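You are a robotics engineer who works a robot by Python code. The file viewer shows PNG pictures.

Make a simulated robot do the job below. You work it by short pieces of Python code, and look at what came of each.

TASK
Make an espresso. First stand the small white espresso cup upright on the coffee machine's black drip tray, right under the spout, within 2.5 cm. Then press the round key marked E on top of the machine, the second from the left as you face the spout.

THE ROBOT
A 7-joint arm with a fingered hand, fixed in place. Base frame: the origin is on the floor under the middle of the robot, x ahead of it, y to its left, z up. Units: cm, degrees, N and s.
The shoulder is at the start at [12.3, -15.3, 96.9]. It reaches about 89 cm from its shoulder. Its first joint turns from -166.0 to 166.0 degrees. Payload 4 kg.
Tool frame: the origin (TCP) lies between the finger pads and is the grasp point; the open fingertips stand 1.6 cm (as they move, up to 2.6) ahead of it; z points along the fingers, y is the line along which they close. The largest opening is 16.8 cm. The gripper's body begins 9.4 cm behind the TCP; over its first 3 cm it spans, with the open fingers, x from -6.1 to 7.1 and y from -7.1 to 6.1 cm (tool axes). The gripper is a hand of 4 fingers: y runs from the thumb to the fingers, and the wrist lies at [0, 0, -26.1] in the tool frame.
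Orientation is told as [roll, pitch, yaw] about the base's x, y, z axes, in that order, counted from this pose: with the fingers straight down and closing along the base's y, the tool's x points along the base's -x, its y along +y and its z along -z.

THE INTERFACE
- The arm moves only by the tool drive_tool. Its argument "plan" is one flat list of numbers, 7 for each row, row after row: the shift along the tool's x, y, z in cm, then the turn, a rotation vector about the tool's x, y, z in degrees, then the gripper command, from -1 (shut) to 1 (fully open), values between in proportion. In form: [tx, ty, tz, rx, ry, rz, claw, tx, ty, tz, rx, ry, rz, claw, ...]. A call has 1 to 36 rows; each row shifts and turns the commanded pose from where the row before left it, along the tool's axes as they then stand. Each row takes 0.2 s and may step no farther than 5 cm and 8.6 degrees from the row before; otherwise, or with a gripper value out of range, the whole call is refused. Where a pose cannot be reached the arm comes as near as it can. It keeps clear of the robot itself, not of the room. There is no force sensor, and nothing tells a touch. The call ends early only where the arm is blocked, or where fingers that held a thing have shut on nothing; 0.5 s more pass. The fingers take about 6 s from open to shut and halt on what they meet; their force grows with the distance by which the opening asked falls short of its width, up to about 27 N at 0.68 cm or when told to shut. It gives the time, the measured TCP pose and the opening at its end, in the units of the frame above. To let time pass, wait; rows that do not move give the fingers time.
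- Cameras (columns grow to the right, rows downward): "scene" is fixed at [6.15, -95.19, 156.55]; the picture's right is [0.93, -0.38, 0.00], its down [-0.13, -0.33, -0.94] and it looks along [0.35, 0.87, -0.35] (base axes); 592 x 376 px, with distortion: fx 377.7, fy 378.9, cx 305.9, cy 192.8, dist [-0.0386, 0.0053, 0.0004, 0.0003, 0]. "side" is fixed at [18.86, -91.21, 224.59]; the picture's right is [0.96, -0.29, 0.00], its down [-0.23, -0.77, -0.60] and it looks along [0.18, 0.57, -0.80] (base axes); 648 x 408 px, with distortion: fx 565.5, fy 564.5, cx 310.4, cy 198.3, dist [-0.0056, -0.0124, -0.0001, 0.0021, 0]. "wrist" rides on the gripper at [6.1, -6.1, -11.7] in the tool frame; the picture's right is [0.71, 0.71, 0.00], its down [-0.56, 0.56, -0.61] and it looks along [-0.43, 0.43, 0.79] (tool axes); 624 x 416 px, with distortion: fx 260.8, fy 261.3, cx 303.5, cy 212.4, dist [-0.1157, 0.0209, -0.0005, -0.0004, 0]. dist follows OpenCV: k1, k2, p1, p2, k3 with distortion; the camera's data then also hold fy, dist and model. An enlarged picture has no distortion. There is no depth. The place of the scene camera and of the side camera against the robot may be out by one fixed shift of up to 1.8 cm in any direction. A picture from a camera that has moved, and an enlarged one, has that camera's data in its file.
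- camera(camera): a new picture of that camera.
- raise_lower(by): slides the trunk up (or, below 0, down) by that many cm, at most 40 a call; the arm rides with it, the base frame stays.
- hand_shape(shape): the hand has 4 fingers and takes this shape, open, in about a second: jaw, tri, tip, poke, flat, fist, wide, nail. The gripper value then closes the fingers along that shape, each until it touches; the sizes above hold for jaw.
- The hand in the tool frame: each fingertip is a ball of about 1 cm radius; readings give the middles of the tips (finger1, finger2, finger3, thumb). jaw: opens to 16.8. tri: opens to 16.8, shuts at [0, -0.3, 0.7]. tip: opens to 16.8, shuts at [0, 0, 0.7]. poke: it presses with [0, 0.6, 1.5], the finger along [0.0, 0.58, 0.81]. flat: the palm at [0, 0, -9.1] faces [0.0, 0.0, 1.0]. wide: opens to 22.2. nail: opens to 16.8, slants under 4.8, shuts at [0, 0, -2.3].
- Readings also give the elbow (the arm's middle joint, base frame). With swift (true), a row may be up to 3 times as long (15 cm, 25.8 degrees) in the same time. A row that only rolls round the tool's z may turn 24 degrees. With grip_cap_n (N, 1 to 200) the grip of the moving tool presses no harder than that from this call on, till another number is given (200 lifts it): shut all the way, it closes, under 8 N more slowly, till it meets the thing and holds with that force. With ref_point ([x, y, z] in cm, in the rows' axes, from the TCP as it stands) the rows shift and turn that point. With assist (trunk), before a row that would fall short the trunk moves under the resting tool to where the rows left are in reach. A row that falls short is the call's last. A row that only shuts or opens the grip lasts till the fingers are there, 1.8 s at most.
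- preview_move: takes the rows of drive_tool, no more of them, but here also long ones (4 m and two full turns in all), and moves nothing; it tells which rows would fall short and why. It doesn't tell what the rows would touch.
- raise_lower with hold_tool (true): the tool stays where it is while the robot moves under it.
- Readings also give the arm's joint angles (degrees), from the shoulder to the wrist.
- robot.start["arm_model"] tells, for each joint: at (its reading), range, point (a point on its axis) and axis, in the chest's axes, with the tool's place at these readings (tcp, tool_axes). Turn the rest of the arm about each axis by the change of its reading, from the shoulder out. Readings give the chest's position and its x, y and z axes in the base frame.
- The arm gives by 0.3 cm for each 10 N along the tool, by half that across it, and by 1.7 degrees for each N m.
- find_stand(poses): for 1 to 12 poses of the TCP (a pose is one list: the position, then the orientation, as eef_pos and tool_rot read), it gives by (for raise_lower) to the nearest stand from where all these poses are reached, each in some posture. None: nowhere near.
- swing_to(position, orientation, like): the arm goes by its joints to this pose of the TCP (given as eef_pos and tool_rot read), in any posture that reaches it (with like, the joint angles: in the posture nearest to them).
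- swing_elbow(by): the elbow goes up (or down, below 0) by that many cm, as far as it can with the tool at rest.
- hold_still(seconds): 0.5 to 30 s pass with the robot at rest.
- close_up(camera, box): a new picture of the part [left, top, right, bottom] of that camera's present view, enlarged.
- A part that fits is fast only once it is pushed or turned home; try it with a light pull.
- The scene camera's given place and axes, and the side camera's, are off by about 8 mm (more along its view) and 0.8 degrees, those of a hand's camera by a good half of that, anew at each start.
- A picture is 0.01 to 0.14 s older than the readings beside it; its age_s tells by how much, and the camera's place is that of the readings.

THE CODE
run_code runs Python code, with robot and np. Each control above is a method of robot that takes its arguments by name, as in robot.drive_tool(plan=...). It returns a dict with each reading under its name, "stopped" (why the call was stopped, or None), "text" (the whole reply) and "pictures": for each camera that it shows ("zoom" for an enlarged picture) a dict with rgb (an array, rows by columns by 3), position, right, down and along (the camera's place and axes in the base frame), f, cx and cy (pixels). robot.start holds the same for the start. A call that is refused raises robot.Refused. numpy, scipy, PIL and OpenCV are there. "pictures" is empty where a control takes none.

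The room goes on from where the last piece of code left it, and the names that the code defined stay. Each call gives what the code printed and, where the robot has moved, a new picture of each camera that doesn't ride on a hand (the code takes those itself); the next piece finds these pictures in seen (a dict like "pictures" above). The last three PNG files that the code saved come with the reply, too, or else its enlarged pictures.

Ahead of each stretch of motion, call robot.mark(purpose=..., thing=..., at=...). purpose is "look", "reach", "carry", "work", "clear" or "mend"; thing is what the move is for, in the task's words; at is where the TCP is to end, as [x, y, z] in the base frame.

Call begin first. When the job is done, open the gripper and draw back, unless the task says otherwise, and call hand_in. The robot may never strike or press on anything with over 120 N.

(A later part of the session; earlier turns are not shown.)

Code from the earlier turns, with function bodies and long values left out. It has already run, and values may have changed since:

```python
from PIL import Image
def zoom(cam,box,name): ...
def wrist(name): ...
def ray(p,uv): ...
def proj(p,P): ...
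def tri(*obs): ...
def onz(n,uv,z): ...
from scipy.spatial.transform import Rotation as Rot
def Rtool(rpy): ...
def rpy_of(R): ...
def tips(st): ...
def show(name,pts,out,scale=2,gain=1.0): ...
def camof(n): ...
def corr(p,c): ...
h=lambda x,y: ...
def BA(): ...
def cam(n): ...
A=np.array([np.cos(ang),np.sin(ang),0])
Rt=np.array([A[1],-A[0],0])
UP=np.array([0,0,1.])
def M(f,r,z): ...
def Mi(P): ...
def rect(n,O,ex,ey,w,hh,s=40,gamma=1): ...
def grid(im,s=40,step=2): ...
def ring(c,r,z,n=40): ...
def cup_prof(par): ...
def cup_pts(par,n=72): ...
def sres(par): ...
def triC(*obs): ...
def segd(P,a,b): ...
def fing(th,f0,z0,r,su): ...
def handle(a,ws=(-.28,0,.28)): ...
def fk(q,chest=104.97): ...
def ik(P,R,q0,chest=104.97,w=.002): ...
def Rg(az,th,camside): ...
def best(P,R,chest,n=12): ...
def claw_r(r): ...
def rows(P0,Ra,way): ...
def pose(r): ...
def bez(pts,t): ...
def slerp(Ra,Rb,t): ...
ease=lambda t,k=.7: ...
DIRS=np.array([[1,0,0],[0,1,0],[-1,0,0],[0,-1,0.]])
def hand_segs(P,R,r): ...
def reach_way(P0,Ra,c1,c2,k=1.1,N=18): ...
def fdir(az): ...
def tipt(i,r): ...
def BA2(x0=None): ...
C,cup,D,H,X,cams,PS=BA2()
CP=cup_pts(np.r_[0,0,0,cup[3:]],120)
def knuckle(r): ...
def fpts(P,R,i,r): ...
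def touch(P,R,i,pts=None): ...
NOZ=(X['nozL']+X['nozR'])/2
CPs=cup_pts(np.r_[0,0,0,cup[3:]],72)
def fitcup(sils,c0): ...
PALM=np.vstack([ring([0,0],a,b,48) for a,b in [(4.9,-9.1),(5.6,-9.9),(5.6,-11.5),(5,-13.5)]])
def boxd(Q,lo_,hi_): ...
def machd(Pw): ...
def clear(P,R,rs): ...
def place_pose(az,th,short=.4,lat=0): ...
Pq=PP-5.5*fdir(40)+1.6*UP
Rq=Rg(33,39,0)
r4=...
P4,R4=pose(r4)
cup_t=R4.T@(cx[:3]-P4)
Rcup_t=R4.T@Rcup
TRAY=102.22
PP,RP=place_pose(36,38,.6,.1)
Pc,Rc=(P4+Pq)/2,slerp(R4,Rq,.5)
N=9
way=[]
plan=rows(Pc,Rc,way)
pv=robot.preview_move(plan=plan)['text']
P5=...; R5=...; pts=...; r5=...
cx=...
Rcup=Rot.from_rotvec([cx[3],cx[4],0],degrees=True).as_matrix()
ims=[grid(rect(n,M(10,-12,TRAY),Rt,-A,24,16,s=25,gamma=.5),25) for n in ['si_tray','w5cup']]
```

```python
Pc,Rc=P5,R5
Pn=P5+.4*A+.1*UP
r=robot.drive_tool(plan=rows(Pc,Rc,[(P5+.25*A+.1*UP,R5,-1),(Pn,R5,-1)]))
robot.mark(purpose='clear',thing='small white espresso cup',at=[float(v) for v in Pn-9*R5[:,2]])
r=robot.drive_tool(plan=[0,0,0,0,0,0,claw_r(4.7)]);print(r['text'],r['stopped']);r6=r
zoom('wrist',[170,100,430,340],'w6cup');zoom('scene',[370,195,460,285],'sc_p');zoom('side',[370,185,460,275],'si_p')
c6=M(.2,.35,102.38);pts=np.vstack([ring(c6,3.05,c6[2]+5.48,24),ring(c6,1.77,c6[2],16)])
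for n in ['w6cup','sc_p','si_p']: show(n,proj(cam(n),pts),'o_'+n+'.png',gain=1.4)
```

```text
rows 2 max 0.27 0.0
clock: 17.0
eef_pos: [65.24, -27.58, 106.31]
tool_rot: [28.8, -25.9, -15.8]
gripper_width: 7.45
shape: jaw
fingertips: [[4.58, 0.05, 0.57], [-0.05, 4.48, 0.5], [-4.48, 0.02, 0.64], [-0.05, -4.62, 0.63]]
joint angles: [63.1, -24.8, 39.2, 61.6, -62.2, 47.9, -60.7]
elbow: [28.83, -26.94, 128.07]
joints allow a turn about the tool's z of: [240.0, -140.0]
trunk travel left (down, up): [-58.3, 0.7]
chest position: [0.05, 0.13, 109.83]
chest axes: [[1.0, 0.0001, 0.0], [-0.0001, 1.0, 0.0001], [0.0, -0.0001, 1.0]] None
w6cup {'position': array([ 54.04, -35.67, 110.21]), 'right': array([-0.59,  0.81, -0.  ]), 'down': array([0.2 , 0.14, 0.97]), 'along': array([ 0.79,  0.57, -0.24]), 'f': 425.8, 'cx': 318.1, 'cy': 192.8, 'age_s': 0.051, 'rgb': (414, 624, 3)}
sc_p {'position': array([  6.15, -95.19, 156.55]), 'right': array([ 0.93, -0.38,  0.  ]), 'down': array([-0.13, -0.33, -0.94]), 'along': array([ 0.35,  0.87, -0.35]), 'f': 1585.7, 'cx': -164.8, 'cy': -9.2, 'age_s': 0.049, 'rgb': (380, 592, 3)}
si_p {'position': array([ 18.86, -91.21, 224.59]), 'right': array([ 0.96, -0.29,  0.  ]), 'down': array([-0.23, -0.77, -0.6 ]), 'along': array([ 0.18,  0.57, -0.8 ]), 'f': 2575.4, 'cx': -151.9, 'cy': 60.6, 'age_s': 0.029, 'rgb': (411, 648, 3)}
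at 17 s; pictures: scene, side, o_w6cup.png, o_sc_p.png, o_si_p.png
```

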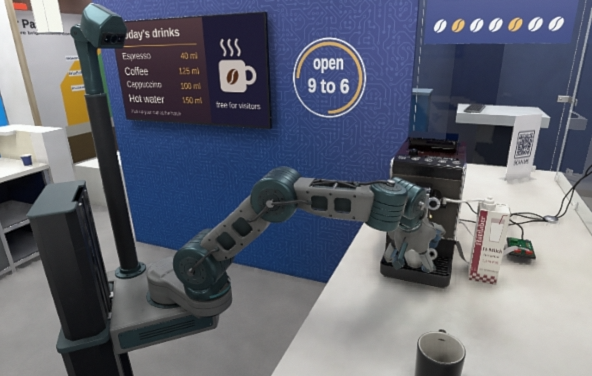

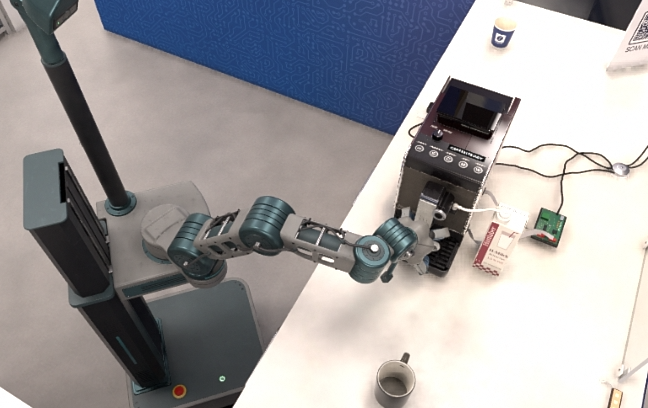

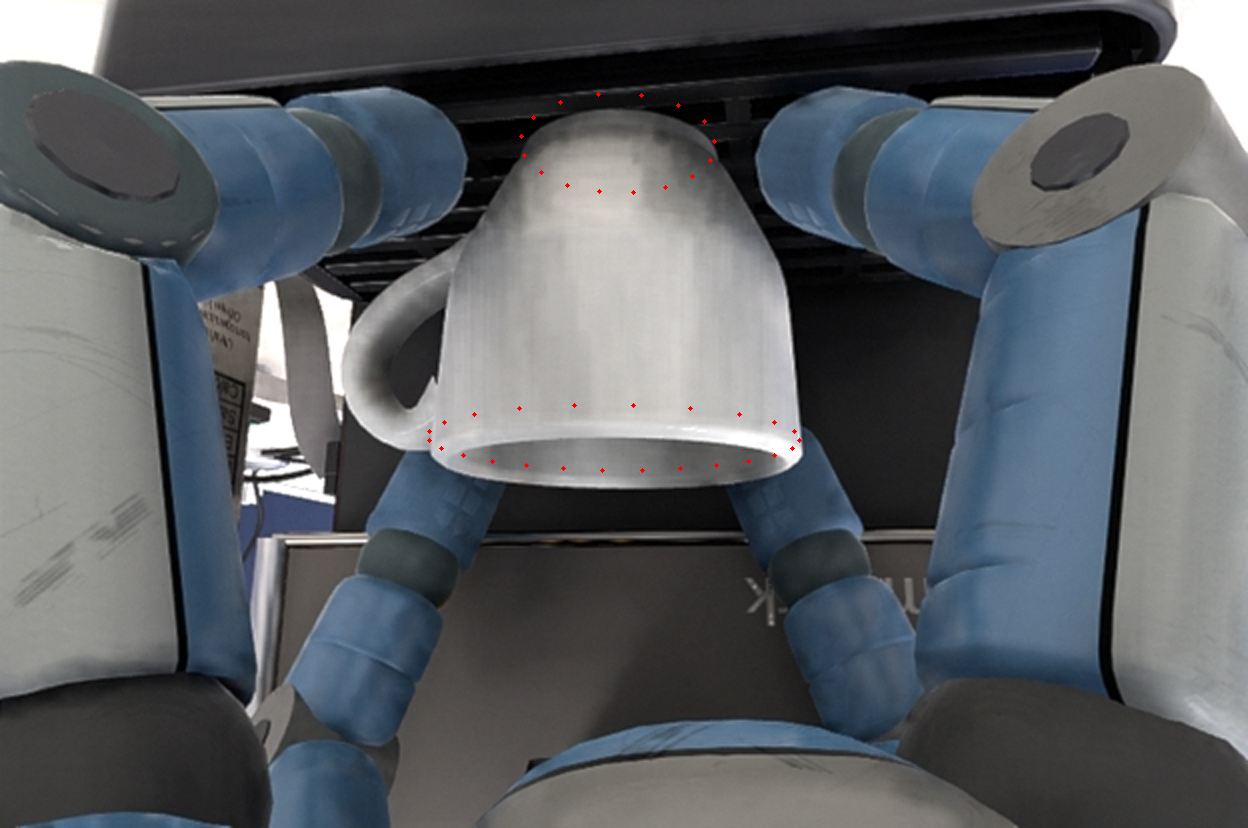

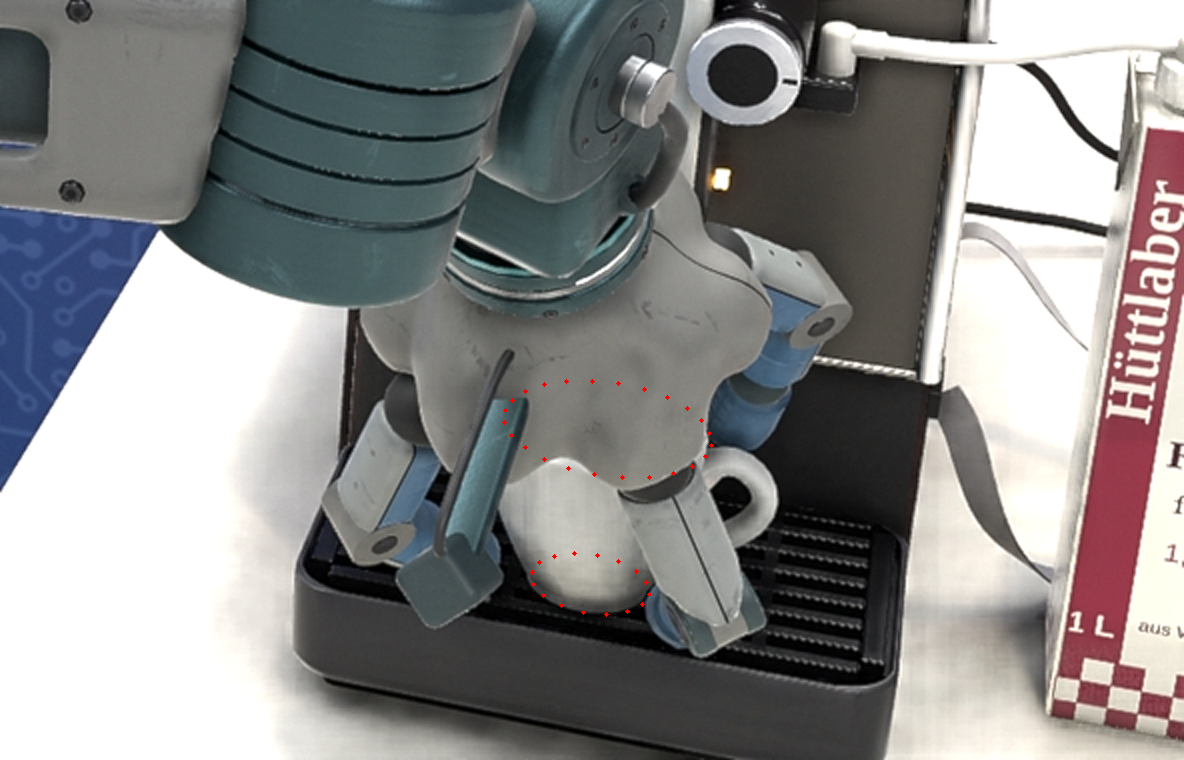

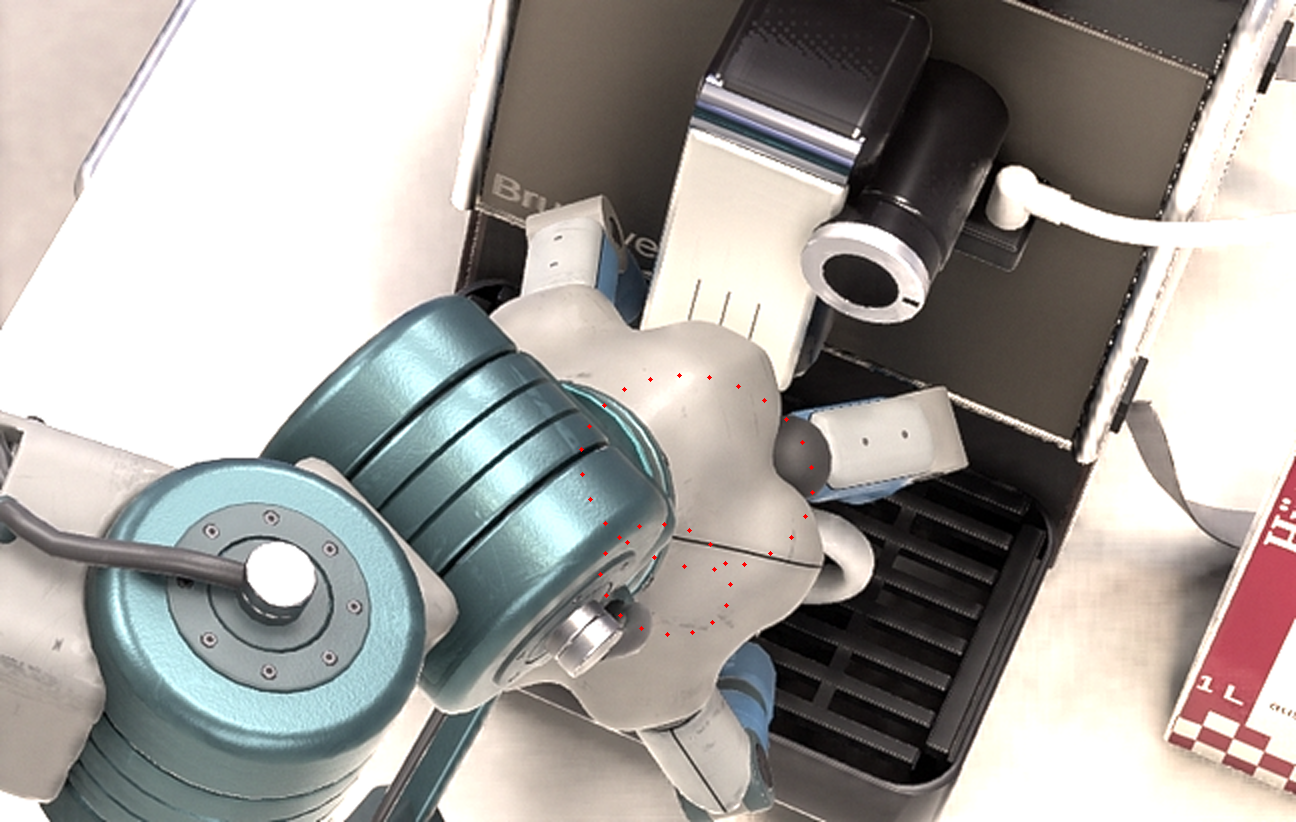

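```python
P6,R6=pose(r6)
cx=fitcup({'w6cup':[(618,109),(565,119),(528,143),(670,116),(711,141),(452,280),(441,360),(432,440),(784,272),(794,360),(802,445),(437,463),(480,478),(540,485),(620,488),(700,486),(765,477),(797,464)]},np.r_[c6,0,0])
Rcup=Rot.from_rotvec([cx[3],cx[4],0],degrees=True).as_matrix();print(cx,Mi(cx[:3]),Rcup[:,2])
CW=np.vstack([CP,handle(-60+18)])@Rcup.T+cx[:3]
print([round(float(segd(CW,*fpts(P6,R6,i,4.52)[1:])[0])-1,2) for i in range(4)],clear(P6,R6,[4.52]*4))
b=-fdir(38)
steps=[(.25,.4,5.1,36),(.8,1.1,5.6,36),(1.7,2.0,5.9,35.5),(3.0,3.1,5.9,34),(4.7,4.4,5.9,31.5),(6.6,6,5.9,28)]
way=[(P6+a*b+u*UP,Rg(az,38,0),claw_r(rr)) for a,u,rr,az in steps]
rprev=4.7
for (P,R,c),s in zip(way,steps):
    for rr in (rprev-.15,s[2]-.15):
        print(s,round(rr,2),[round(float(segd(CW,*fpts(P,R,i,rr)[1:])[0])-1,2) for i in range(4)],clear(P,R,[rr]*4))
    rprev=s[2]
print(robot.preview_move(plan=rows(P6,R6,way))['text'])
```

```text
res [-0.01 -0.04 -0.   -0.   -0.    0.04 -0.04  0.02  0.09 -0.05  0.01  0.02
  0.01 -0.   -0.01 -0.   -0.02 -0.01]
[ 65.39 -27.33 102.58  -0.08   0.3 ] [  0.32   0.3  102.58] [0.01 0.   1.  ]
[0.41, 0.03, 0.18, 0.58] {'spout': (0.9, 0.6), 'dial': (1.8, 2.4), 'face': (6.0, 0.0), 'tray': (10.2, 0.6)}
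(0.25, 0.4, 5.1, 36) 4.55 [0.48, -0.11, 0.07, 0.65] {'spout': (1.2, 0.7), 'dial': (1.6, 2.2), 'face': (6.3, 0.2), 'tray': (10.7, 1.0)}
(0.25, 0.4, 5.1, 36) 4.95 [0.87, 0.28, 0.45, 1.04] {'spout': (1.2, 0.7), 'dial': (1.6, 2.2), 'face': (6.3, -0.2), 'tray': (10.7, 0.8)}
(0.8, 1.1, 5.6, 36) 4.95 [1.0, 0.28, 0.45, 1.18] {'spout': (1.7, 0.9), 'dial': (1.7, 1.9), 'face': (6.8, 0.3), 'tray': (11.5, 1.5)}
(0.8, 1.1, 5.6, 36) 5.45 [1.5, 0.76, 0.94, 1.67] {'spout': (1.7, 1.0), 'dial': (1.7, 1.9), 'face': (6.8, -0.1), 'tray': (11.5, 1.3)}
(1.7, 2.0, 5.9, 35.5) 5.45 [1.9, 1.15, 1.34, 2.13] {'spout': (2.6, 0.8), 'dial': (2.3, 1.8), 'face': (7.7, 0.8), 'tray': (12.7, 2.2)}
(1.7, 2.0, 5.9, 35.5) 5.75 [2.18, 1.4, 1.59, 2.41] {'spout': (2.6, 0.9), 'dial': (2.3, 1.7), 'face': (7.7, 0.6), 'tray': (12.7, 2.1)}
(3.0, 3.1, 5.9, 34) 5.75 [3.09, 2.23, 2.46, 3.44] {'spout': (3.8, 0.6), 'dial': (3.6, 1.8), 'face': (8.9, 1.8), 'tray': (14.3, 3.5)}
(3.0, 3.1, 5.9, 34) 5.75 [3.09, 2.23, 2.46, 3.44] {'spout': (3.8, 0.6), 'dial': (3.6, 1.8), 'face': (8.9, 1.8), 'tray': (14.3, 3.5)}
(4.7, 4.4, 5.9, 31.5) 5.75 [4.39, 3.47, 3.84, 5.0] {'spout': (5.4, 0.3), 'dial': (5.4, 2.5), 'face': (10.5, 3.4), 'tray': (16.2, 5.4)}
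(4.7, 4.4, 5.9, 31.5) 5.75 [4.39, 3.47, 3.84, 5.0] {'spout': (5.4, 0.3), 'dial': (5.4, 2.5), 'face': (10.5, 3.4), 'tray': (16.2, 5.4)}
(6.6, 6, 5.9, 28) 5.75 [5.99, 5.14, 5.85, 6.98] {'spout': (7.2, 0.5), 'dial': (7.4, 3.6), 'face': (12.3, 5.1), 'tray': (18.3, 7.6)}
(6.6, 6, 5.9, 28) 5.75 [5.99, 5.14, 5.85, 6.98] {'spout': (7.2, 0.5), 'dial': (7.4, 3.6), 'face': (12.3, 5.1), 'tray': (18.3, 7.6)}
rows 6 max 2.48 3.5
every row is in reach
fingertips at the last pose, as now bent (base frame): [[56.6, -29.8, 109.8], [61.1, -27.5, 113.7], [64.1, -33.1, 113.7], [59.7, -35.5, 109.8]]
at 17 s; pictures: scene, side
```

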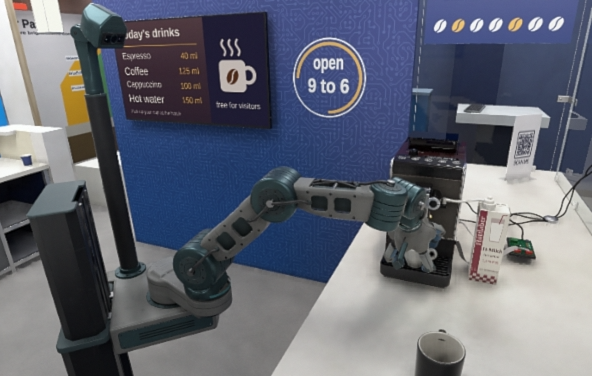

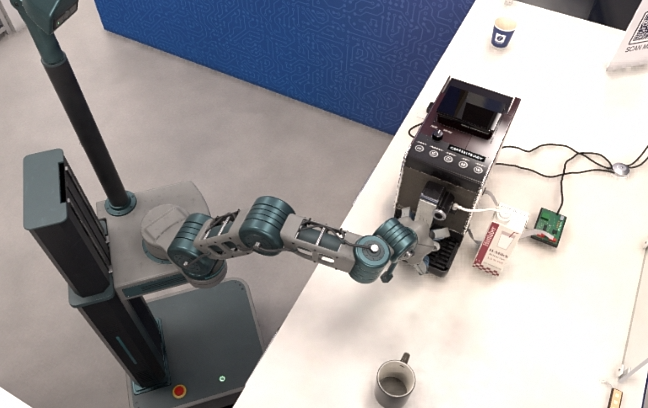

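```python
b=-fdir(44)
steps=[(.03,.2,5.05,36),(.35,.6,5.25,36),(1.0,1.2,5.6,36),(2.1,2.0,5.9,35),(3.7,2.9,5.9,33),(5.6,3.9,5.9,30),(7.4,5.1,5.9,27),(8.7,6.4,5.9,24)]
way=[(P6+a*b+u*UP,Rg(az,38,0),claw_r(rr)) for a,u,rr,az in steps]
rprev=4.7;ok=True
for (P,R,c),s in zip(way,steps):
    rr=(rprev+s[2])/2-.15
    print(s,round(rr,2),[round(float(segd(CW,*fpts(P,R,i,rr)[1:])[0])-1,2) for i in range(4)],clear(P,R,[rr]*4));ok&=clear(P,R,[rr]*4)['spout'][1]>.4
    rprev=s[2]
plan=rows(P6,R6,way);pv=robot.preview_move(plan=plan)['text'];print(pv,ok)
if ok and pv.startswith('every'):
    robot.mark(purpose='clear',thing='small white espresso cup',at=[float(v) for v in way[-1][0]])
    r=robot.drive_tool(plan=plan);print(r['text'],r['stopped'])
    zoom('wrist',[170,60,430,300],'w7cup')
    if r['stopped'] is None:
        robot.mark(purpose='reach',thing='round key marked E',at=[float(v) for v in X['E']+1.6*UP])
        r=robot.hand_shape(shape='poke');print(r['text'])
    r7=r
    zoom('scene',[335,180,460,290],'sc_r');zoom('side',[340,180,460,295],'si_r')
    c6=cx[:3];pts=np.vstack([ring(c6,3.05,c6[2]+5.48,24),ring(c6,1.77,c6[2],16),X['nozL'],X['nozR']])
    for n in ['w7cup','sc_r','si_r']: show(n,proj(cam(n),pts),'o_'+n+'.png',gain=1.2)
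```

```text
(0.03, 0.2, 5.05, 36) 4.72 [0.57, 0.19, 0.35, 0.74] {'spout': (0.9, 0.6), 'dial': (1.7, 2.2), 'face': (6.1, -0.1), 'tray': (10.4, 0.7)}
(0.35, 0.6, 5.25, 36) 5.0 [0.9, 0.29, 0.52, 1.13] {'spout': (1.3, 0.7), 'dial': (1.6, 2.1), 'face': (6.4, -0.2), 'tray': (10.9, 1.0)}
(1.0, 1.2, 5.6, 36) 5.27 [1.34, 0.51, 0.83, 1.67] {'spout': (1.9, 0.9), 'dial': (1.8, 2.0), 'face': (7.0, 0.3), 'tray': (11.7, 1.4)}
(2.1, 2.0, 5.9, 35) 5.6 [2.18, 1.11, 1.54, 2.72] {'spout': (3.0, 0.7), 'dial': (2.7, 2.1), 'face': (8.1, 1.1), 'tray': (12.9, 2.3)}
(3.7, 2.9, 5.9, 33) 5.75 [3.41, 1.93, 2.52, 4.26] {'spout': (4.5, 0.4), 'dial': (4.2, 2.6), 'face': (9.6, 2.5), 'tray': (14.5, 3.7)}
(5.6, 3.9, 5.9, 30) 5.75 [4.82, 2.92, 3.93, 6.09] {'spout': (6.3, 0.1), 'dial': (6.1, 3.8), 'face': (11.4, 4.2), 'tray': (16.2, 5.4)}
(7.4, 5.1, 5.9, 27) 5.75 [6.23, 4.24, 5.77, 7.91] {'spout': (8.0, 0.8), 'dial': (7.9, 4.9), 'face': (13.1, 5.9), 'tray': (18.0, 7.4)}
(8.7, 6.4, 5.9, 24) 5.75 [7.35, 5.7, 7.59, 9.4] {'spout': (9.1, 1.9), 'dial': (9.3, 5.1), 'face': (14.2, 7.0), 'tray': (19.6, 9.0)}
rows 8 max 2.16 3.0
every row is in reach
fingertips at the last pose, as now bent (base frame): [[55.7, -31.5, 110.2], [60.4, -29.5, 114.1], [63.0, -35.3, 114.1], [58.4, -37.5, 110.2]] False
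at 17 s; pictures: scene, side
```

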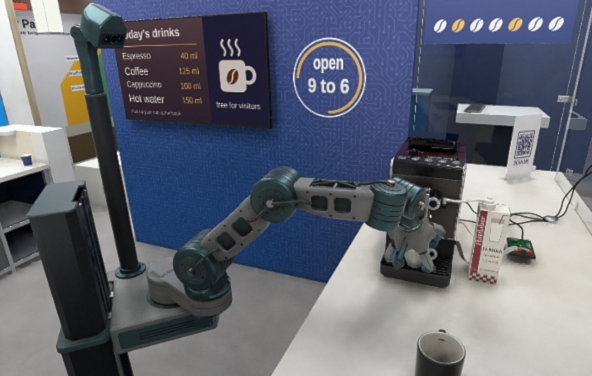

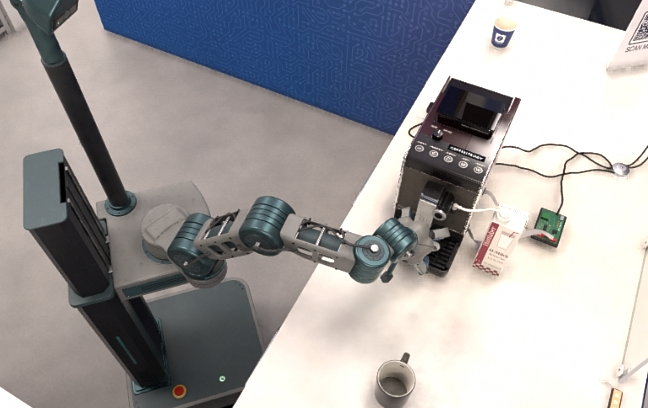

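```python
b=-fdir(33)
steps=[(.05,.2,5.05,36),(.4,.6,5.2,36),(1.0,1.2,5.6,36),(2.1,2.0,5.9,35),(3.7,2.9,5.9,33),(5.6,3.9,5.9,30),(7.5,5.1,5.9,27),(9,6.4,5.9,24)]
way=[(P6+a*b+u*UP,Rg(az,38,0),claw_r(rr)) for a,u,rr,az in steps]
rprev=4.7;ok=True
for (P,R,c),s in zip(way,steps):
    rr=(rprev+s[2])/2-.15
    print(s,round(rr,2),[round(float(segd(CW,*fpts(P,R,i,rr)[1:])[0])-1,2) for i in range(4)],clear(P,R,[rr]*4));ok&=clear(P,R,[rr]*4)['spout'][1]>.4
    rprev=s[2]
plan=rows(P6,R6,way);pv=robot.preview_move(plan=plan)['text'];print(pv,ok)
if ok and pv.startswith('every'):
    robot.mark(purpose='clear',thing='small white espresso cup',at=[float(v) for v in way[-1][0]])
    r=robot.drive_tool(plan=plan);print(r['text'],r['stopped'])
    zoom('wrist',[170,60,430,300],'w7cup')
    if r['stopped'] is None:
        robot.mark(purpose='reach',thing='round key marked E',at=[float(v) for v in X['E']+1.6*UP])
        r=robot.hand_shape(shape='poke');print(r['text'])
    r7=r
    zoom('scene',[335,180,460,290],'sc_r');zoom('side',[340,180,460,295],'si_r')
    c6=cx[:3];pts=np.vstack([ring(c6,3.05,c6[2]+5.48,24),ring(c6,1.77,c6[2],16),X['nozL'],X['nozR']])
    for n in ['w7cup','sc_r','si_r']: show(n,proj(cam(n),pts),'o_'+n+'.png',gain=1.2)
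```

```text
(0.05, 0.2, 5.05, 36) 4.72 [0.59, 0.18, 0.33, 0.75] {'spout': (1.0, 0.6), 'dial': (1.7, 2.2), 'face': (6.1, -0.1), 'tray': (10.4, 0.7)}
(0.4, 0.6, 5.2, 36) 4.97 [0.96, 0.29, 0.41, 1.09] {'spout': (1.3, 0.8), 'dial': (1.6, 2.1), 'face': (6.4, -0.1), 'tray': (10.9, 1.0)}
(1.0, 1.2, 5.6, 36) 5.25 [1.45, 0.61, 0.68, 1.52] {'spout': (1.9, 1.0), 'dial': (1.8, 1.9), 'face': (7.0, 0.3), 'tray': (11.7, 1.5)}
(2.1, 2.0, 5.9, 35) 5.6 [2.44, 1.27, 1.31, 2.48] {'spout': (2.9, 1.1), 'dial': (2.8, 2.0), 'face': (8.0, 1.0), 'tray': (12.9, 2.2)}
(3.7, 2.9, 5.9, 33) 5.75 [3.8, 2.1, 2.19, 3.92] {'spout': (4.4, 1.0), 'dial': (4.3, 2.3), 'face': (9.5, 2.4), 'tray': (14.4, 3.6)}
(5.6, 3.9, 5.9, 30) 5.75 [5.33, 3.14, 3.44, 5.69] {'spout': (6.2, 0.9), 'dial': (6.3, 3.4), 'face': (11.3, 4.1), 'tray': (16.1, 5.4)}
(7.5, 5.1, 5.9, 27) 5.75 [6.92, 4.57, 5.21, 7.59] {'spout': (8.0, 1.5), 'dial': (8.3, 4.6), 'face': (13.0, 5.8), 'tray': (18.0, 7.3)}
(9, 6.4, 5.9, 24) 5.75 [8.27, 6.13, 7.1, 9.26] {'spout': (9.4, 2.6), 'dial': (9.9, 5.5), 'face': (14.3, 7.1), 'tray': (19.7, 9.1)}
rows 8 max 2.25 3.0
every row is in reach
fingertips at the last pose, as now bent (base frame): [[54.4, -30.4, 110.2], [59.1, -28.4, 114.2], [61.7, -34.2, 114.1], [57.1, -36.3, 110.2]] True
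clock: 19.0
eef_pos: [57.91, -32.6, 112.69]
tool_rot: [29.0, -25.6, -28.1]
gripper_width: 9.68
shape: jaw
fingertips: [[5.84, 0.03, 0.6], [0.07, 5.9, 0.66], [-5.8, -0.02, 0.63], [-0.03, -5.84, 0.64]]
joint angles: [71.1, -25.1, 24.6, 71.4, -63.4, 49.8, -53.3]
elbow: [21.16, -25.51, 132.1]
joints allow a turn about the tool's z of: [230.0, -150.0]
trunk travel left (down, up): [-58.3, 0.7]
chest position: [0.05, 0.14, 109.83]
chest axes: [[1.0, 0.0, 0.0], [0.0, 1.0, 0.0], [0.0, 0.0, 1.0]] None
w7cup {'position': array([ 45.07, -38.2 , 116.56]), 'right': array([-0.4 ,  0.92,  0.  ]), 'down': array([0.23, 0.1 , 0.97]), 'along': array([ 0.89,  0.39, -0.25]), 'f': 423.7, 'cx': 318.1, 'cy': 265.3, 'age_s': 0.043, 'rgb': (414, 624, 3)}
clock: 20.6
eef_pos: [57.83, -32.51, 112.63]
tool_rot: [28.9, -25.5, -27.8]
gripper_width: 0.0
shape: poke
fingertips: [[2.05, 0.0, -2.38], [-0.05, 1.88, -2.16], [-1.92, 0.02, -2.31], [0.03, 0.08, 0.62]]
joint angles: [70.9, -24.8, 24.8, 71.0, -63.8, 49.9, -53.0]
elbow: [21.41, -25.77, 132.16]
trunk travel left (down, up): [-58.3, 0.7]
chest position: [0.05, 0.13, 109.83]
chest axes: [[1.0, 0.0, 0.0], [0.0, 1.0, 0.0001], [0.0, -0.0001, 1.0]]
sc_r {'position': array([  6.15, -95.19, 156.55]), 'right': array([ 0.93, -0.38,  0.  ]), 'down': array([-0.13, -0.33, -0.94]), 'along': array([ 0.35,  0.87, -0.35]), 'f': 1297.1, 'cx': -20.9, 'cy': 44.1, 'age_s': 0.035, 'rgb': (380, 592, 3)}
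si_r {'position': array([ 18.86, -91.21, 224.59]), 'right': array([ 0.96, -0.29,  0.  ]), 'down': array([-0.23, -0.77, -0.6 ]), 'along': array([ 0.18,  0.57, -0.8 ]), 'f': 2015.1, 'cx': 5.0, 'cy': 65.2, 'age_s': 0.049, 'rgb': (411, 648, 3)}
at 21 s; pictures: scene, side, o_w7cup.png, o_sc_r.png, o_si_r.png
```

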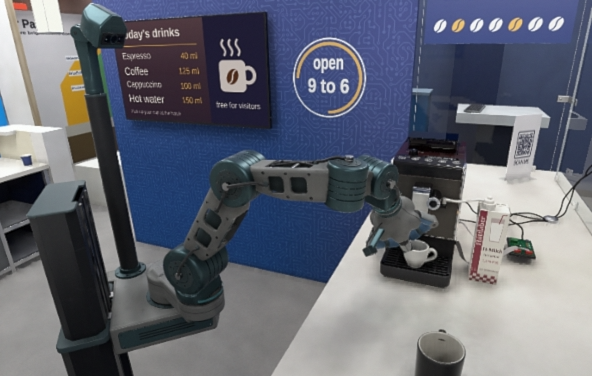

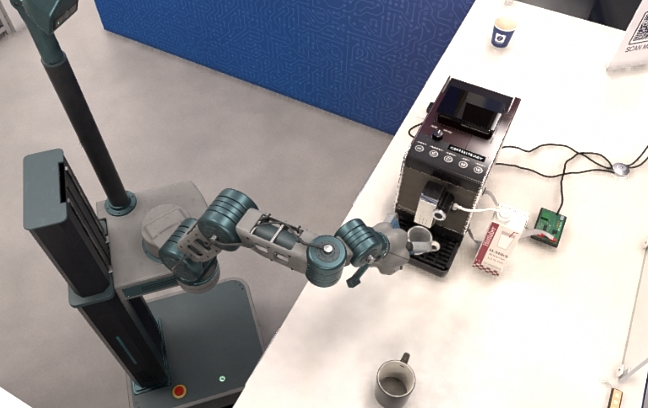

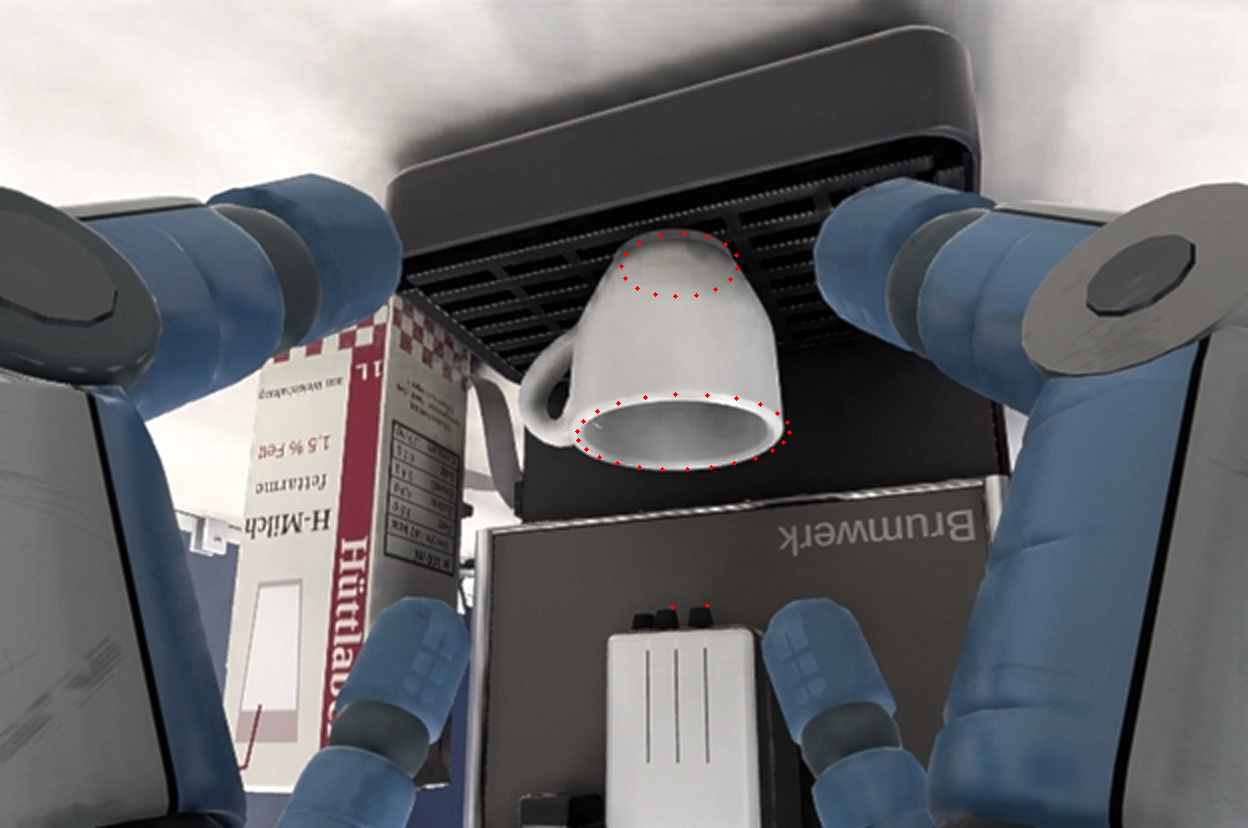

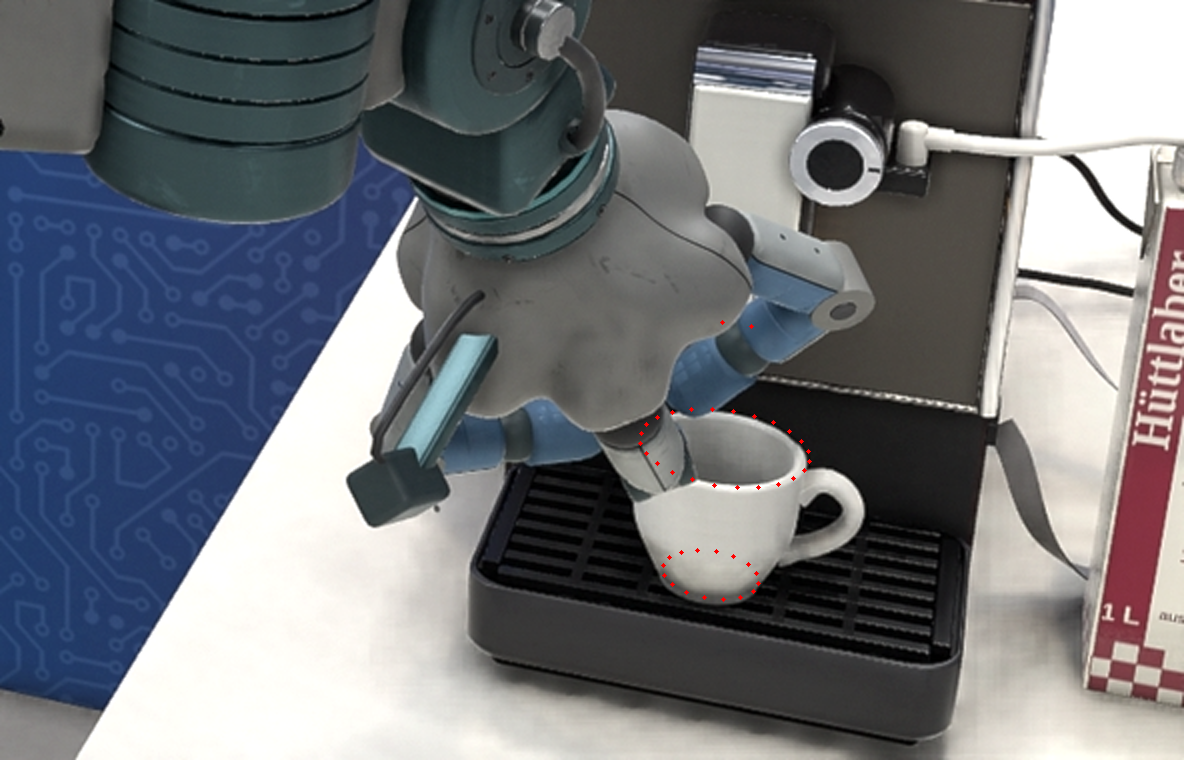

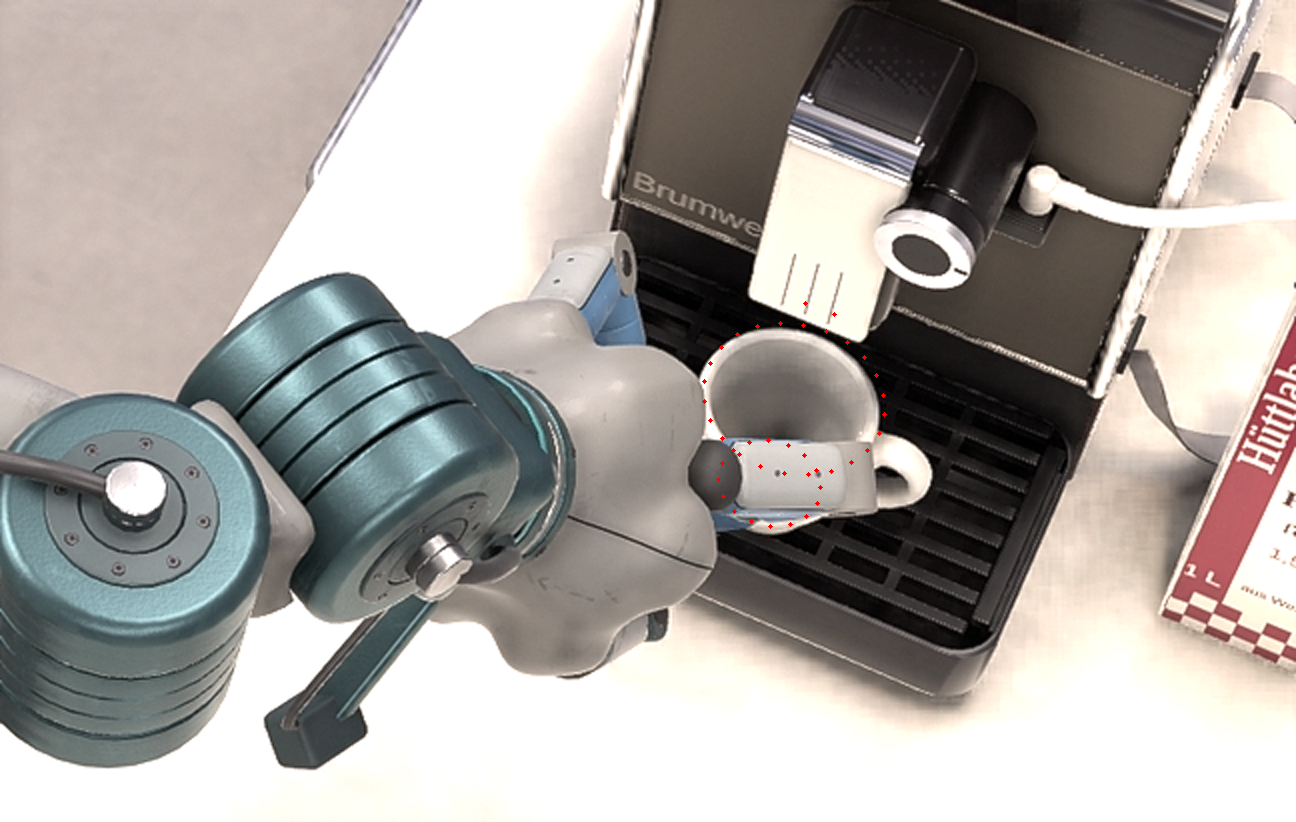

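```python
P7,R7=pose(r7);E=X['E']
HP=np.vstack([np.linspace(DIRS[i]*a[0]+a[1]*UP,DIRS[i]*b_[0]+b_[1]*UP,8) for i in range(3) for a,b_ in [((4.8,-9.75),(7.6,-4.8)),((7.6,-4.8),(2,-2.3))]]+[PALM*[.8,.8,1],[[6.1,-6.1,-11.7],[6.6,-6.6,-11.2]]])
def pclear(P,R,tip=False):
    W=(np.vstack([HP,[[0,0,.7]]]) if tip else HP)@R.T+P
    d=machd(W);d['knob']=np.linalg.norm(W-X['knob'],axis=1)-1.4
    return {k:round(float(v.min()-1.25),1) for k,v in d.items() if k!='tray'}
def key_pose(R,hgt): return E+(1.0+hgt)*UP-R@[0,0,.7]
def key_way(az,th,cs,N=22):
    RK=Rg(az,th,cs);PH=key_pose(RK,2.0);way=[]
    for i in range(1,N+1):
        t=ease(i/N,.6);s=min(1,ease(min(1,i/(N-1)),.35))
        way.append((bez([P7,P7+[-3,2,14],PH+[-7,-3,6],PH],t),Rg(24+(az-24)*s,38+(th-38)*s,cs*s),1))
    return way,RK,PH
for az,th,cs in [(-5,30,-120),(-5,33,-120),(5,30,-120),(5,33,-120),(-10,35,-130)]:
    way,RK,PH=key_way(az,th,cs);PK=key_pose(RK,-.4)
    print(az,th,cs,'finger',RK@[0,.58,.81],pclear(PK,RK),min(min(pclear(P,R,True).values()) for P,R,_ in way[:-2]),ik(PH,RK,np.array([42,-28,23,34,-28,84,-140.]),109.83))
    print(robot.preview_move(plan=rows(P7,R7,way+[(PK,RK,1)]))['text'])
```

```text
-5 30 -120 finger [-0.07  0.16 -0.98] {'spout': 6.8, 'dial': 9.7, 'face': 0.7, 'knob': 2.3} 2.6 (array([  36.48,  -26.  ,   31.82,   13.67,    2.88,  102.09, -172.  ]), np.float64(2.4700198762286814))
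rows 23 max 2.4 5.46
would fall short: row 6, 7, 8, 9, 10, 11, 12, 13, 14, 15, 16, 17, 18, 19, 20, 21 (row 6: joint 5 at its end (1 is at the shoulder); short by 1.6 cm and 4.0 degrees; no clear posture reaches the last pose from here; it does with the tool turned by [-5.0, -14.0, -2.0] degrees about the base axes; with assist the robot looks for a place from which the rows are in reach)
fingertips at the last pose, as now bent (base frame): [[66.3, -21.3, 131.6], [65.4, -18.7, 130.9], [67.6, -17.5, 132.0], [68.3, -19.5, 129.2]]
-5 33 -120 finger [-0.02  0.15 -0.98] {'spout': 6.7, 'dial': 9.7, 'face': 0.4, 'knob': 2.4} 2.6 (array([  40.37,  -31.  ,   32.36,   12.85,    3.79,  100.28, -172.  ]), np.float64(1.6794798049051085))
rows 23 max 2.4 5.48
would fall short: row 6, 7, 8, 9, 10, 11, 12, 13, 14, 15, 16, 17, 18, 19, 20, 21 (row 6: joint 5 at its end (1 is at the shoulder); short by 1.0 cm and 2.0 degrees; another posture of the arm reaches the last pose; with assist the robot looks for a place from which the rows are in reach)
fingertips at the last pose, as now bent (base frame): [[66.2, -21.2, 131.5], [65.3, -18.7, 130.7], [67.4, -17.5, 132.0], [68.3, -19.5, 129.2]]
5 30 -120 finger [-0.09  0.14 -0.98] {'spout': 6.7, 'dial': 9.5, 'face': 0.8, 'knob': 2.7} 2.6 (array([  48.42,  -41.83,   31.72,   16.44,   -1.65,   98.37, -172.  ]), np.float64(4.716691647428018))
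rows 23 max 2.4 5.88
would fall short: row 5, 6, 7, 8, 9, 10, 11, 12, 13, 14, 15, 16, 17, 18, 19, 20 (row 5: joint 5 at its end (1 is at the shoulder); short by 0.8 cm and 2.0 degrees; no clear posture reaches the last pose from here; it does with the tool turned by [-2.0, -15.0, -2.0] degrees about the base axes; with assist the robot looks for a place from which the rows are in reach)
fingertips at the last pose, as now bent (base frame): [[66.6, -21.6, 131.6], [65.3, -19.3, 130.9], [67.2, -17.7, 132.0], [68.3, -19.5, 129.2]]
5 33 -120 finger [-0.04  0.15 -0.98] {'spout': 6.6, 'dial': 9.4, 'face': 0.5, 'knob': 2.8} 2.6 (array([  52.57,  -46.91,   32.38,   15.82,   -0.78,   96.09, -172.  ]), np.float64(4.221057227774229))
rows 23 max 2.4 5.89
would fall short: row 5, 6, 7, 8, 9, 10, 11, 12, 13, 14, 15, 16, 17, 18, 19, 21 (row 5: joint 5 at its end (1 is at the shoulder); short by 0.4 cm and 1.0 degrees; no clear posture reaches the last pose from here; it does with the tool turned by [-2.0, -15.0, -2.0] degrees about the base axes; with assist the robot looks for a place from which the rows are in reach)
fingertips at the last pose, as now bent (base frame): [[66.5, -21.6, 131.5], [65.2, -19.3, 130.7], [67.1, -17.6, 132.0], [68.3, -19.5, 129.2]]
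-10 35 -130 finger [ 0.    0.05 -0.99] {'spout': 6.7, 'dial': 9.8, 'face': 0.0, 'knob': 2.3} 2.6 (array([  39.47,  -29.11,   30.15,   16.64,   -3.19,   97.53, -172.  ]), np.float64(0.6752821324597644))
rows 23 max 2.4 5.86
would fall short: row 7, 8, 9, 10, 11, 12, 13, 14, 15, 16, 17, 18, 19, 20, 21 (row 7: joint 5 at its end (1 is at the shoulder); short by 1.9 cm and 5.0 degrees; another posture of the arm reaches the last pose; with assist the robot looks for a place from which the rows are in reach)
fingertips at the last pose, as now bent (base frame): [[66.2, -21.1, 131.6], [65.3, -18.8, 130.6], [67.2, -17.3, 131.7], [68.3, -19.5, 129.2]]
at 21 s; pictures: scene, side
```

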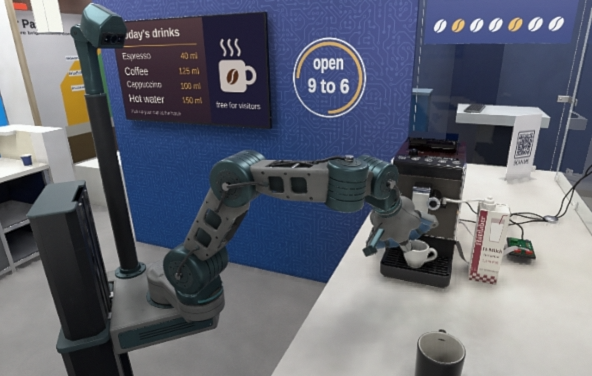

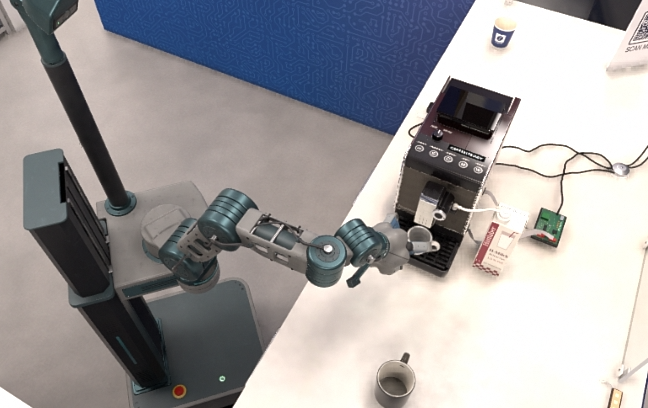

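```python
def key_way(az,th,cs,N=20):
    RK=Rg(az,th,cs);PH=key_pose(RK,1.8);way=[]
    for i in range(1,N+1):
        t=ease(i/N,.6);s=ease(min(1,i/(N-1)),.4);sa=ease(min(1,i/(.65*N)),.4)
        way.append((bez([P7,P7+[-2,5,10],PH+[-8,-2,5],PH],t),Rg(24+(az-24)*sa,38+(th-38)*s,cs*s),1))
    return way,RK,PH
for az,th,cs in [(-15,38,-90),(-15,42,-90),(-15,38,-100),(-22,38,-100),(-8,40,-90),(-8,40,-100),(-20,36,-110)]:
    way,RK,PH=key_way(az,th,cs);PK=key_pose(RK,-.4)
    print(az,th,cs,'finger',RK@[0,.58,.81],pclear(PK,RK),min(min(pclear(P,R,True).values()) for P,R,_ in way[:-2]),ik(PH,RK,np.array([42,-28,23,34,-10,84,-110.]),109.83))
    print(robot.preview_move(plan=rows(P7,R7,way+[(PK,RK,1)]))['text'].split('\n')[0])
```

```text
-15 38 -90 finger [ 0.28  0.35 -0.89] {'spout': 6.4, 'dial': 9.9, 'face': 0.7, 'knob': 2.4} 2.2 (array([  37.02,  -22.41,   24.28,   27.25,  -26.02,   90.54, -108.67]), np.float64(0.0013402026710676606))
rows 21 max 2.2 5.18
every row is in reach
-15 42 -90 finger [ 0.34  0.33 -0.88] {'spout': 6.2, 'dial': 9.8, 'face': 0.3, 'knob': 2.5} 2.2 (array([ 49.18, -37.43,  33.57,  11.79, -38.75,  93.46, -93.88]), np.float64(0.0024599810510199578))
rows 21 max 2.2 5.18
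every row is in reach
-15 38 -100 finger [ 0.21  0.29 -0.93] {'spout': 6.4, 'dial': 9.9, 'face': 0.4, 'knob': 2.2} 2.2 (array([  37.34,  -22.88,   24.56,   26.77,  -25.97,   90.75, -118.6 ]), np.float64(0.0006883666753507913))
rows 21 max 2.2 5.75
every row is in reach
-22 38 -100 finger [ 0.24  0.26 -0.93] {'spout': 6.5, 'dial': 10.1, 'face': 0.4, 'knob': 2.0} 2.2 (array([  32.35,  -17.44,   29.97,   15.78,  -34.04,   97.8 , -105.6 ]), np.float64(0.0012807634608635117))
rows 21 max 2.2 5.75
every row is in reach
-8 40 -90 finger [ 0.26  0.38 -0.88] {'spout': 6.1, 'dial': 9.6, 'face': 0.5, 'knob': 2.6} 2.2 (array([  50.04,  -41.01,   24.01,   30.53,   -8.25,   85.43, -127.55]), np.float64(0.0035962991770031186))
rows 21 max 2.2 5.18
every row is in reach
-8 40 -100 finger [ 0.2   0.31 -0.93] {'spout': 6.2, 'dial': 9.6, 'face': 0.2, 'knob': 2.5} 2.2 (array([  50.38,  -41.37,   24.49,   29.71,   -8.8 ,   85.76, -137.  ]), np.float64(0.004638714586447058))
rows 21 max 2.2 5.75
every row is in reach
-20 36 -110 finger [ 0.13  0.21 -0.96] {'spout': 6.7, 'dial': 10.0, 'face': 0.3, 'knob': 1.8} 2.2 (array([  28.44,  -12.86,   27.44,   20.35,  -22.42,   96.82, -129.14]), np.float64(0.0021738517657117597))
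rows 21 max 2.2 6.33
every row is in reach
at 21 s; pictures: scene, side
```

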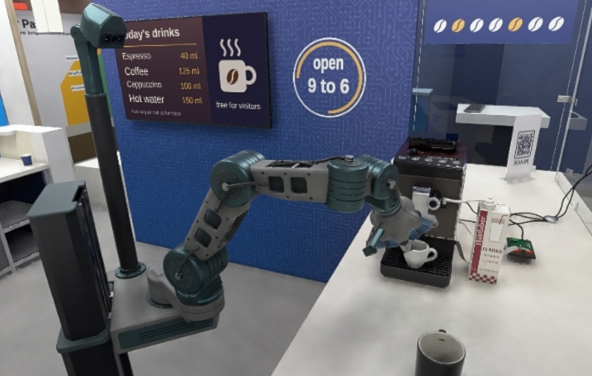

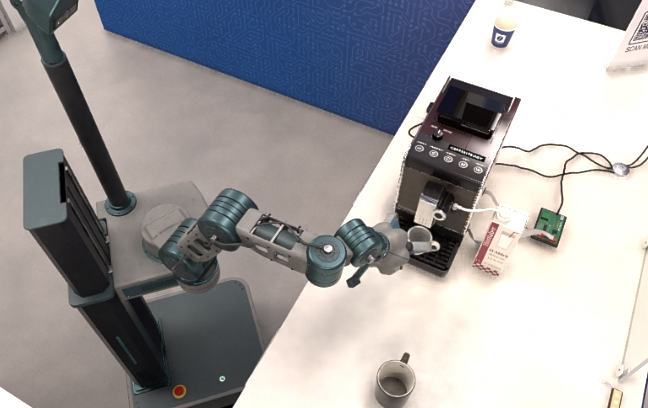

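```python
way,RK,PH=key_way(-16,37,-95);PK=key_pose(RK,-.4)
print(pclear(PK,RK),min(min(pclear(P,R,True).values()) for P,R,_ in way[:-2]))
pv=robot.preview_move(plan=rows(P7,R7,way+[(PK,RK,1)]))['text'];print(pv)
if pv.startswith('every'):
    robot.mark(purpose='reach',thing='round key marked E',at=[float(v) for v in PH])
    r=robot.drive_tool(plan=rows(P7,R7,way),grip_cap_n=200);print(r['text'],r['stopped'],PH,rpy_of(RK));r8=r
    print(tips(r),E)
    wrist('w8');zoom('scene',[380,125,470,182],'sc_k');zoom('side',[395,120,490,180],'si_k')
    pts=np.vstack([tips(r)[3]]+[X[k] for k in ['IO','E','C','M','W']])
    for n in ['w8','sc_k','si_k']: show(n,proj(cam(n),pts),'o_'+n+'.png',gain=1.3)
```

```text
{'spout': 6.5, 'dial': 9.9, 'face': 0.6, 'knob': 2.3} 2.2
rows 21 max 2.2 5.47
every row is in reach
fingertips at the last pose, as now bent (base frame): [[65.3, -20.2, 130.9], [65.9, -17.5, 130.7], [68.1, -17.8, 132.3], [68.4, -19.4, 129.2]]
rows 20 max 2.16 5.47
clock: 25.1
eef_pos: [68.08, -19.34, 131.92]
tool_rot: [-30.2, -22.8, 40.5]
gripper_width: 0.0
shape: poke
fingertips: [[2.05, -0.03, -2.75], [-0.07, 2.13, -2.58], [-2.05, -0.06, -2.64], [-0.01, 0.01, 0.73]]
joint angles: [31.3, -15.3, 21.3, 31.9, -21.7, 89.6, -118.5]
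elbow: [32.6, -11.99, 133.28]
joints allow a turn about the tool's z of: [340.0, -50.0]
trunk travel left (down, up): [-58.3, 0.7]
chest position: [-0.01, 0.09, 109.92]
chest axes: [[1.0, 0.0, 0.0002], [0.0, 1.0, 0.0002], [-0.0002, -0.0002, 1.0]] None [ 68.17 -19.45 131.89] [-30.   -22.76  40.17]
[[ 65.06 -20.14 133.33]
 [ 65.75 -17.2  133.02]
 [ 68.01 -17.72 134.85]
 [ 68.51 -19.45 131.34]] [ 68.58 -19.57 128.53]
sc_k {'position': array([  6.15, -95.19, 156.55]), 'right': array([ 0.93, -0.38,  0.  ]), 'down': array([-0.13, -0.33, -0.94]), 'along': array([ 0.35,  0.87, -0.35]), 'f': 2449.2, 'cx': -481.2, 'cy': 445.7, 'age_s': 0.05, 'rgb': (380, 592, 3)}
si_k {'position': array([ 18.86, -91.21, 224.59]), 'right': array([ 0.96, -0.29,  0.  ]), 'down': array([-0.23, -0.77, -0.6 ]), 'along': array([ 0.18,  0.57, -0.8 ]), 'f': 3861.9, 'cx': -577.2, 'cy': 535.5, 'age_s': 0.031, 'rgb': (411, 648, 3)}
at 25 s; pictures: scene, side, o_w8.png, o_sc_k.png, o_si_k.png
```

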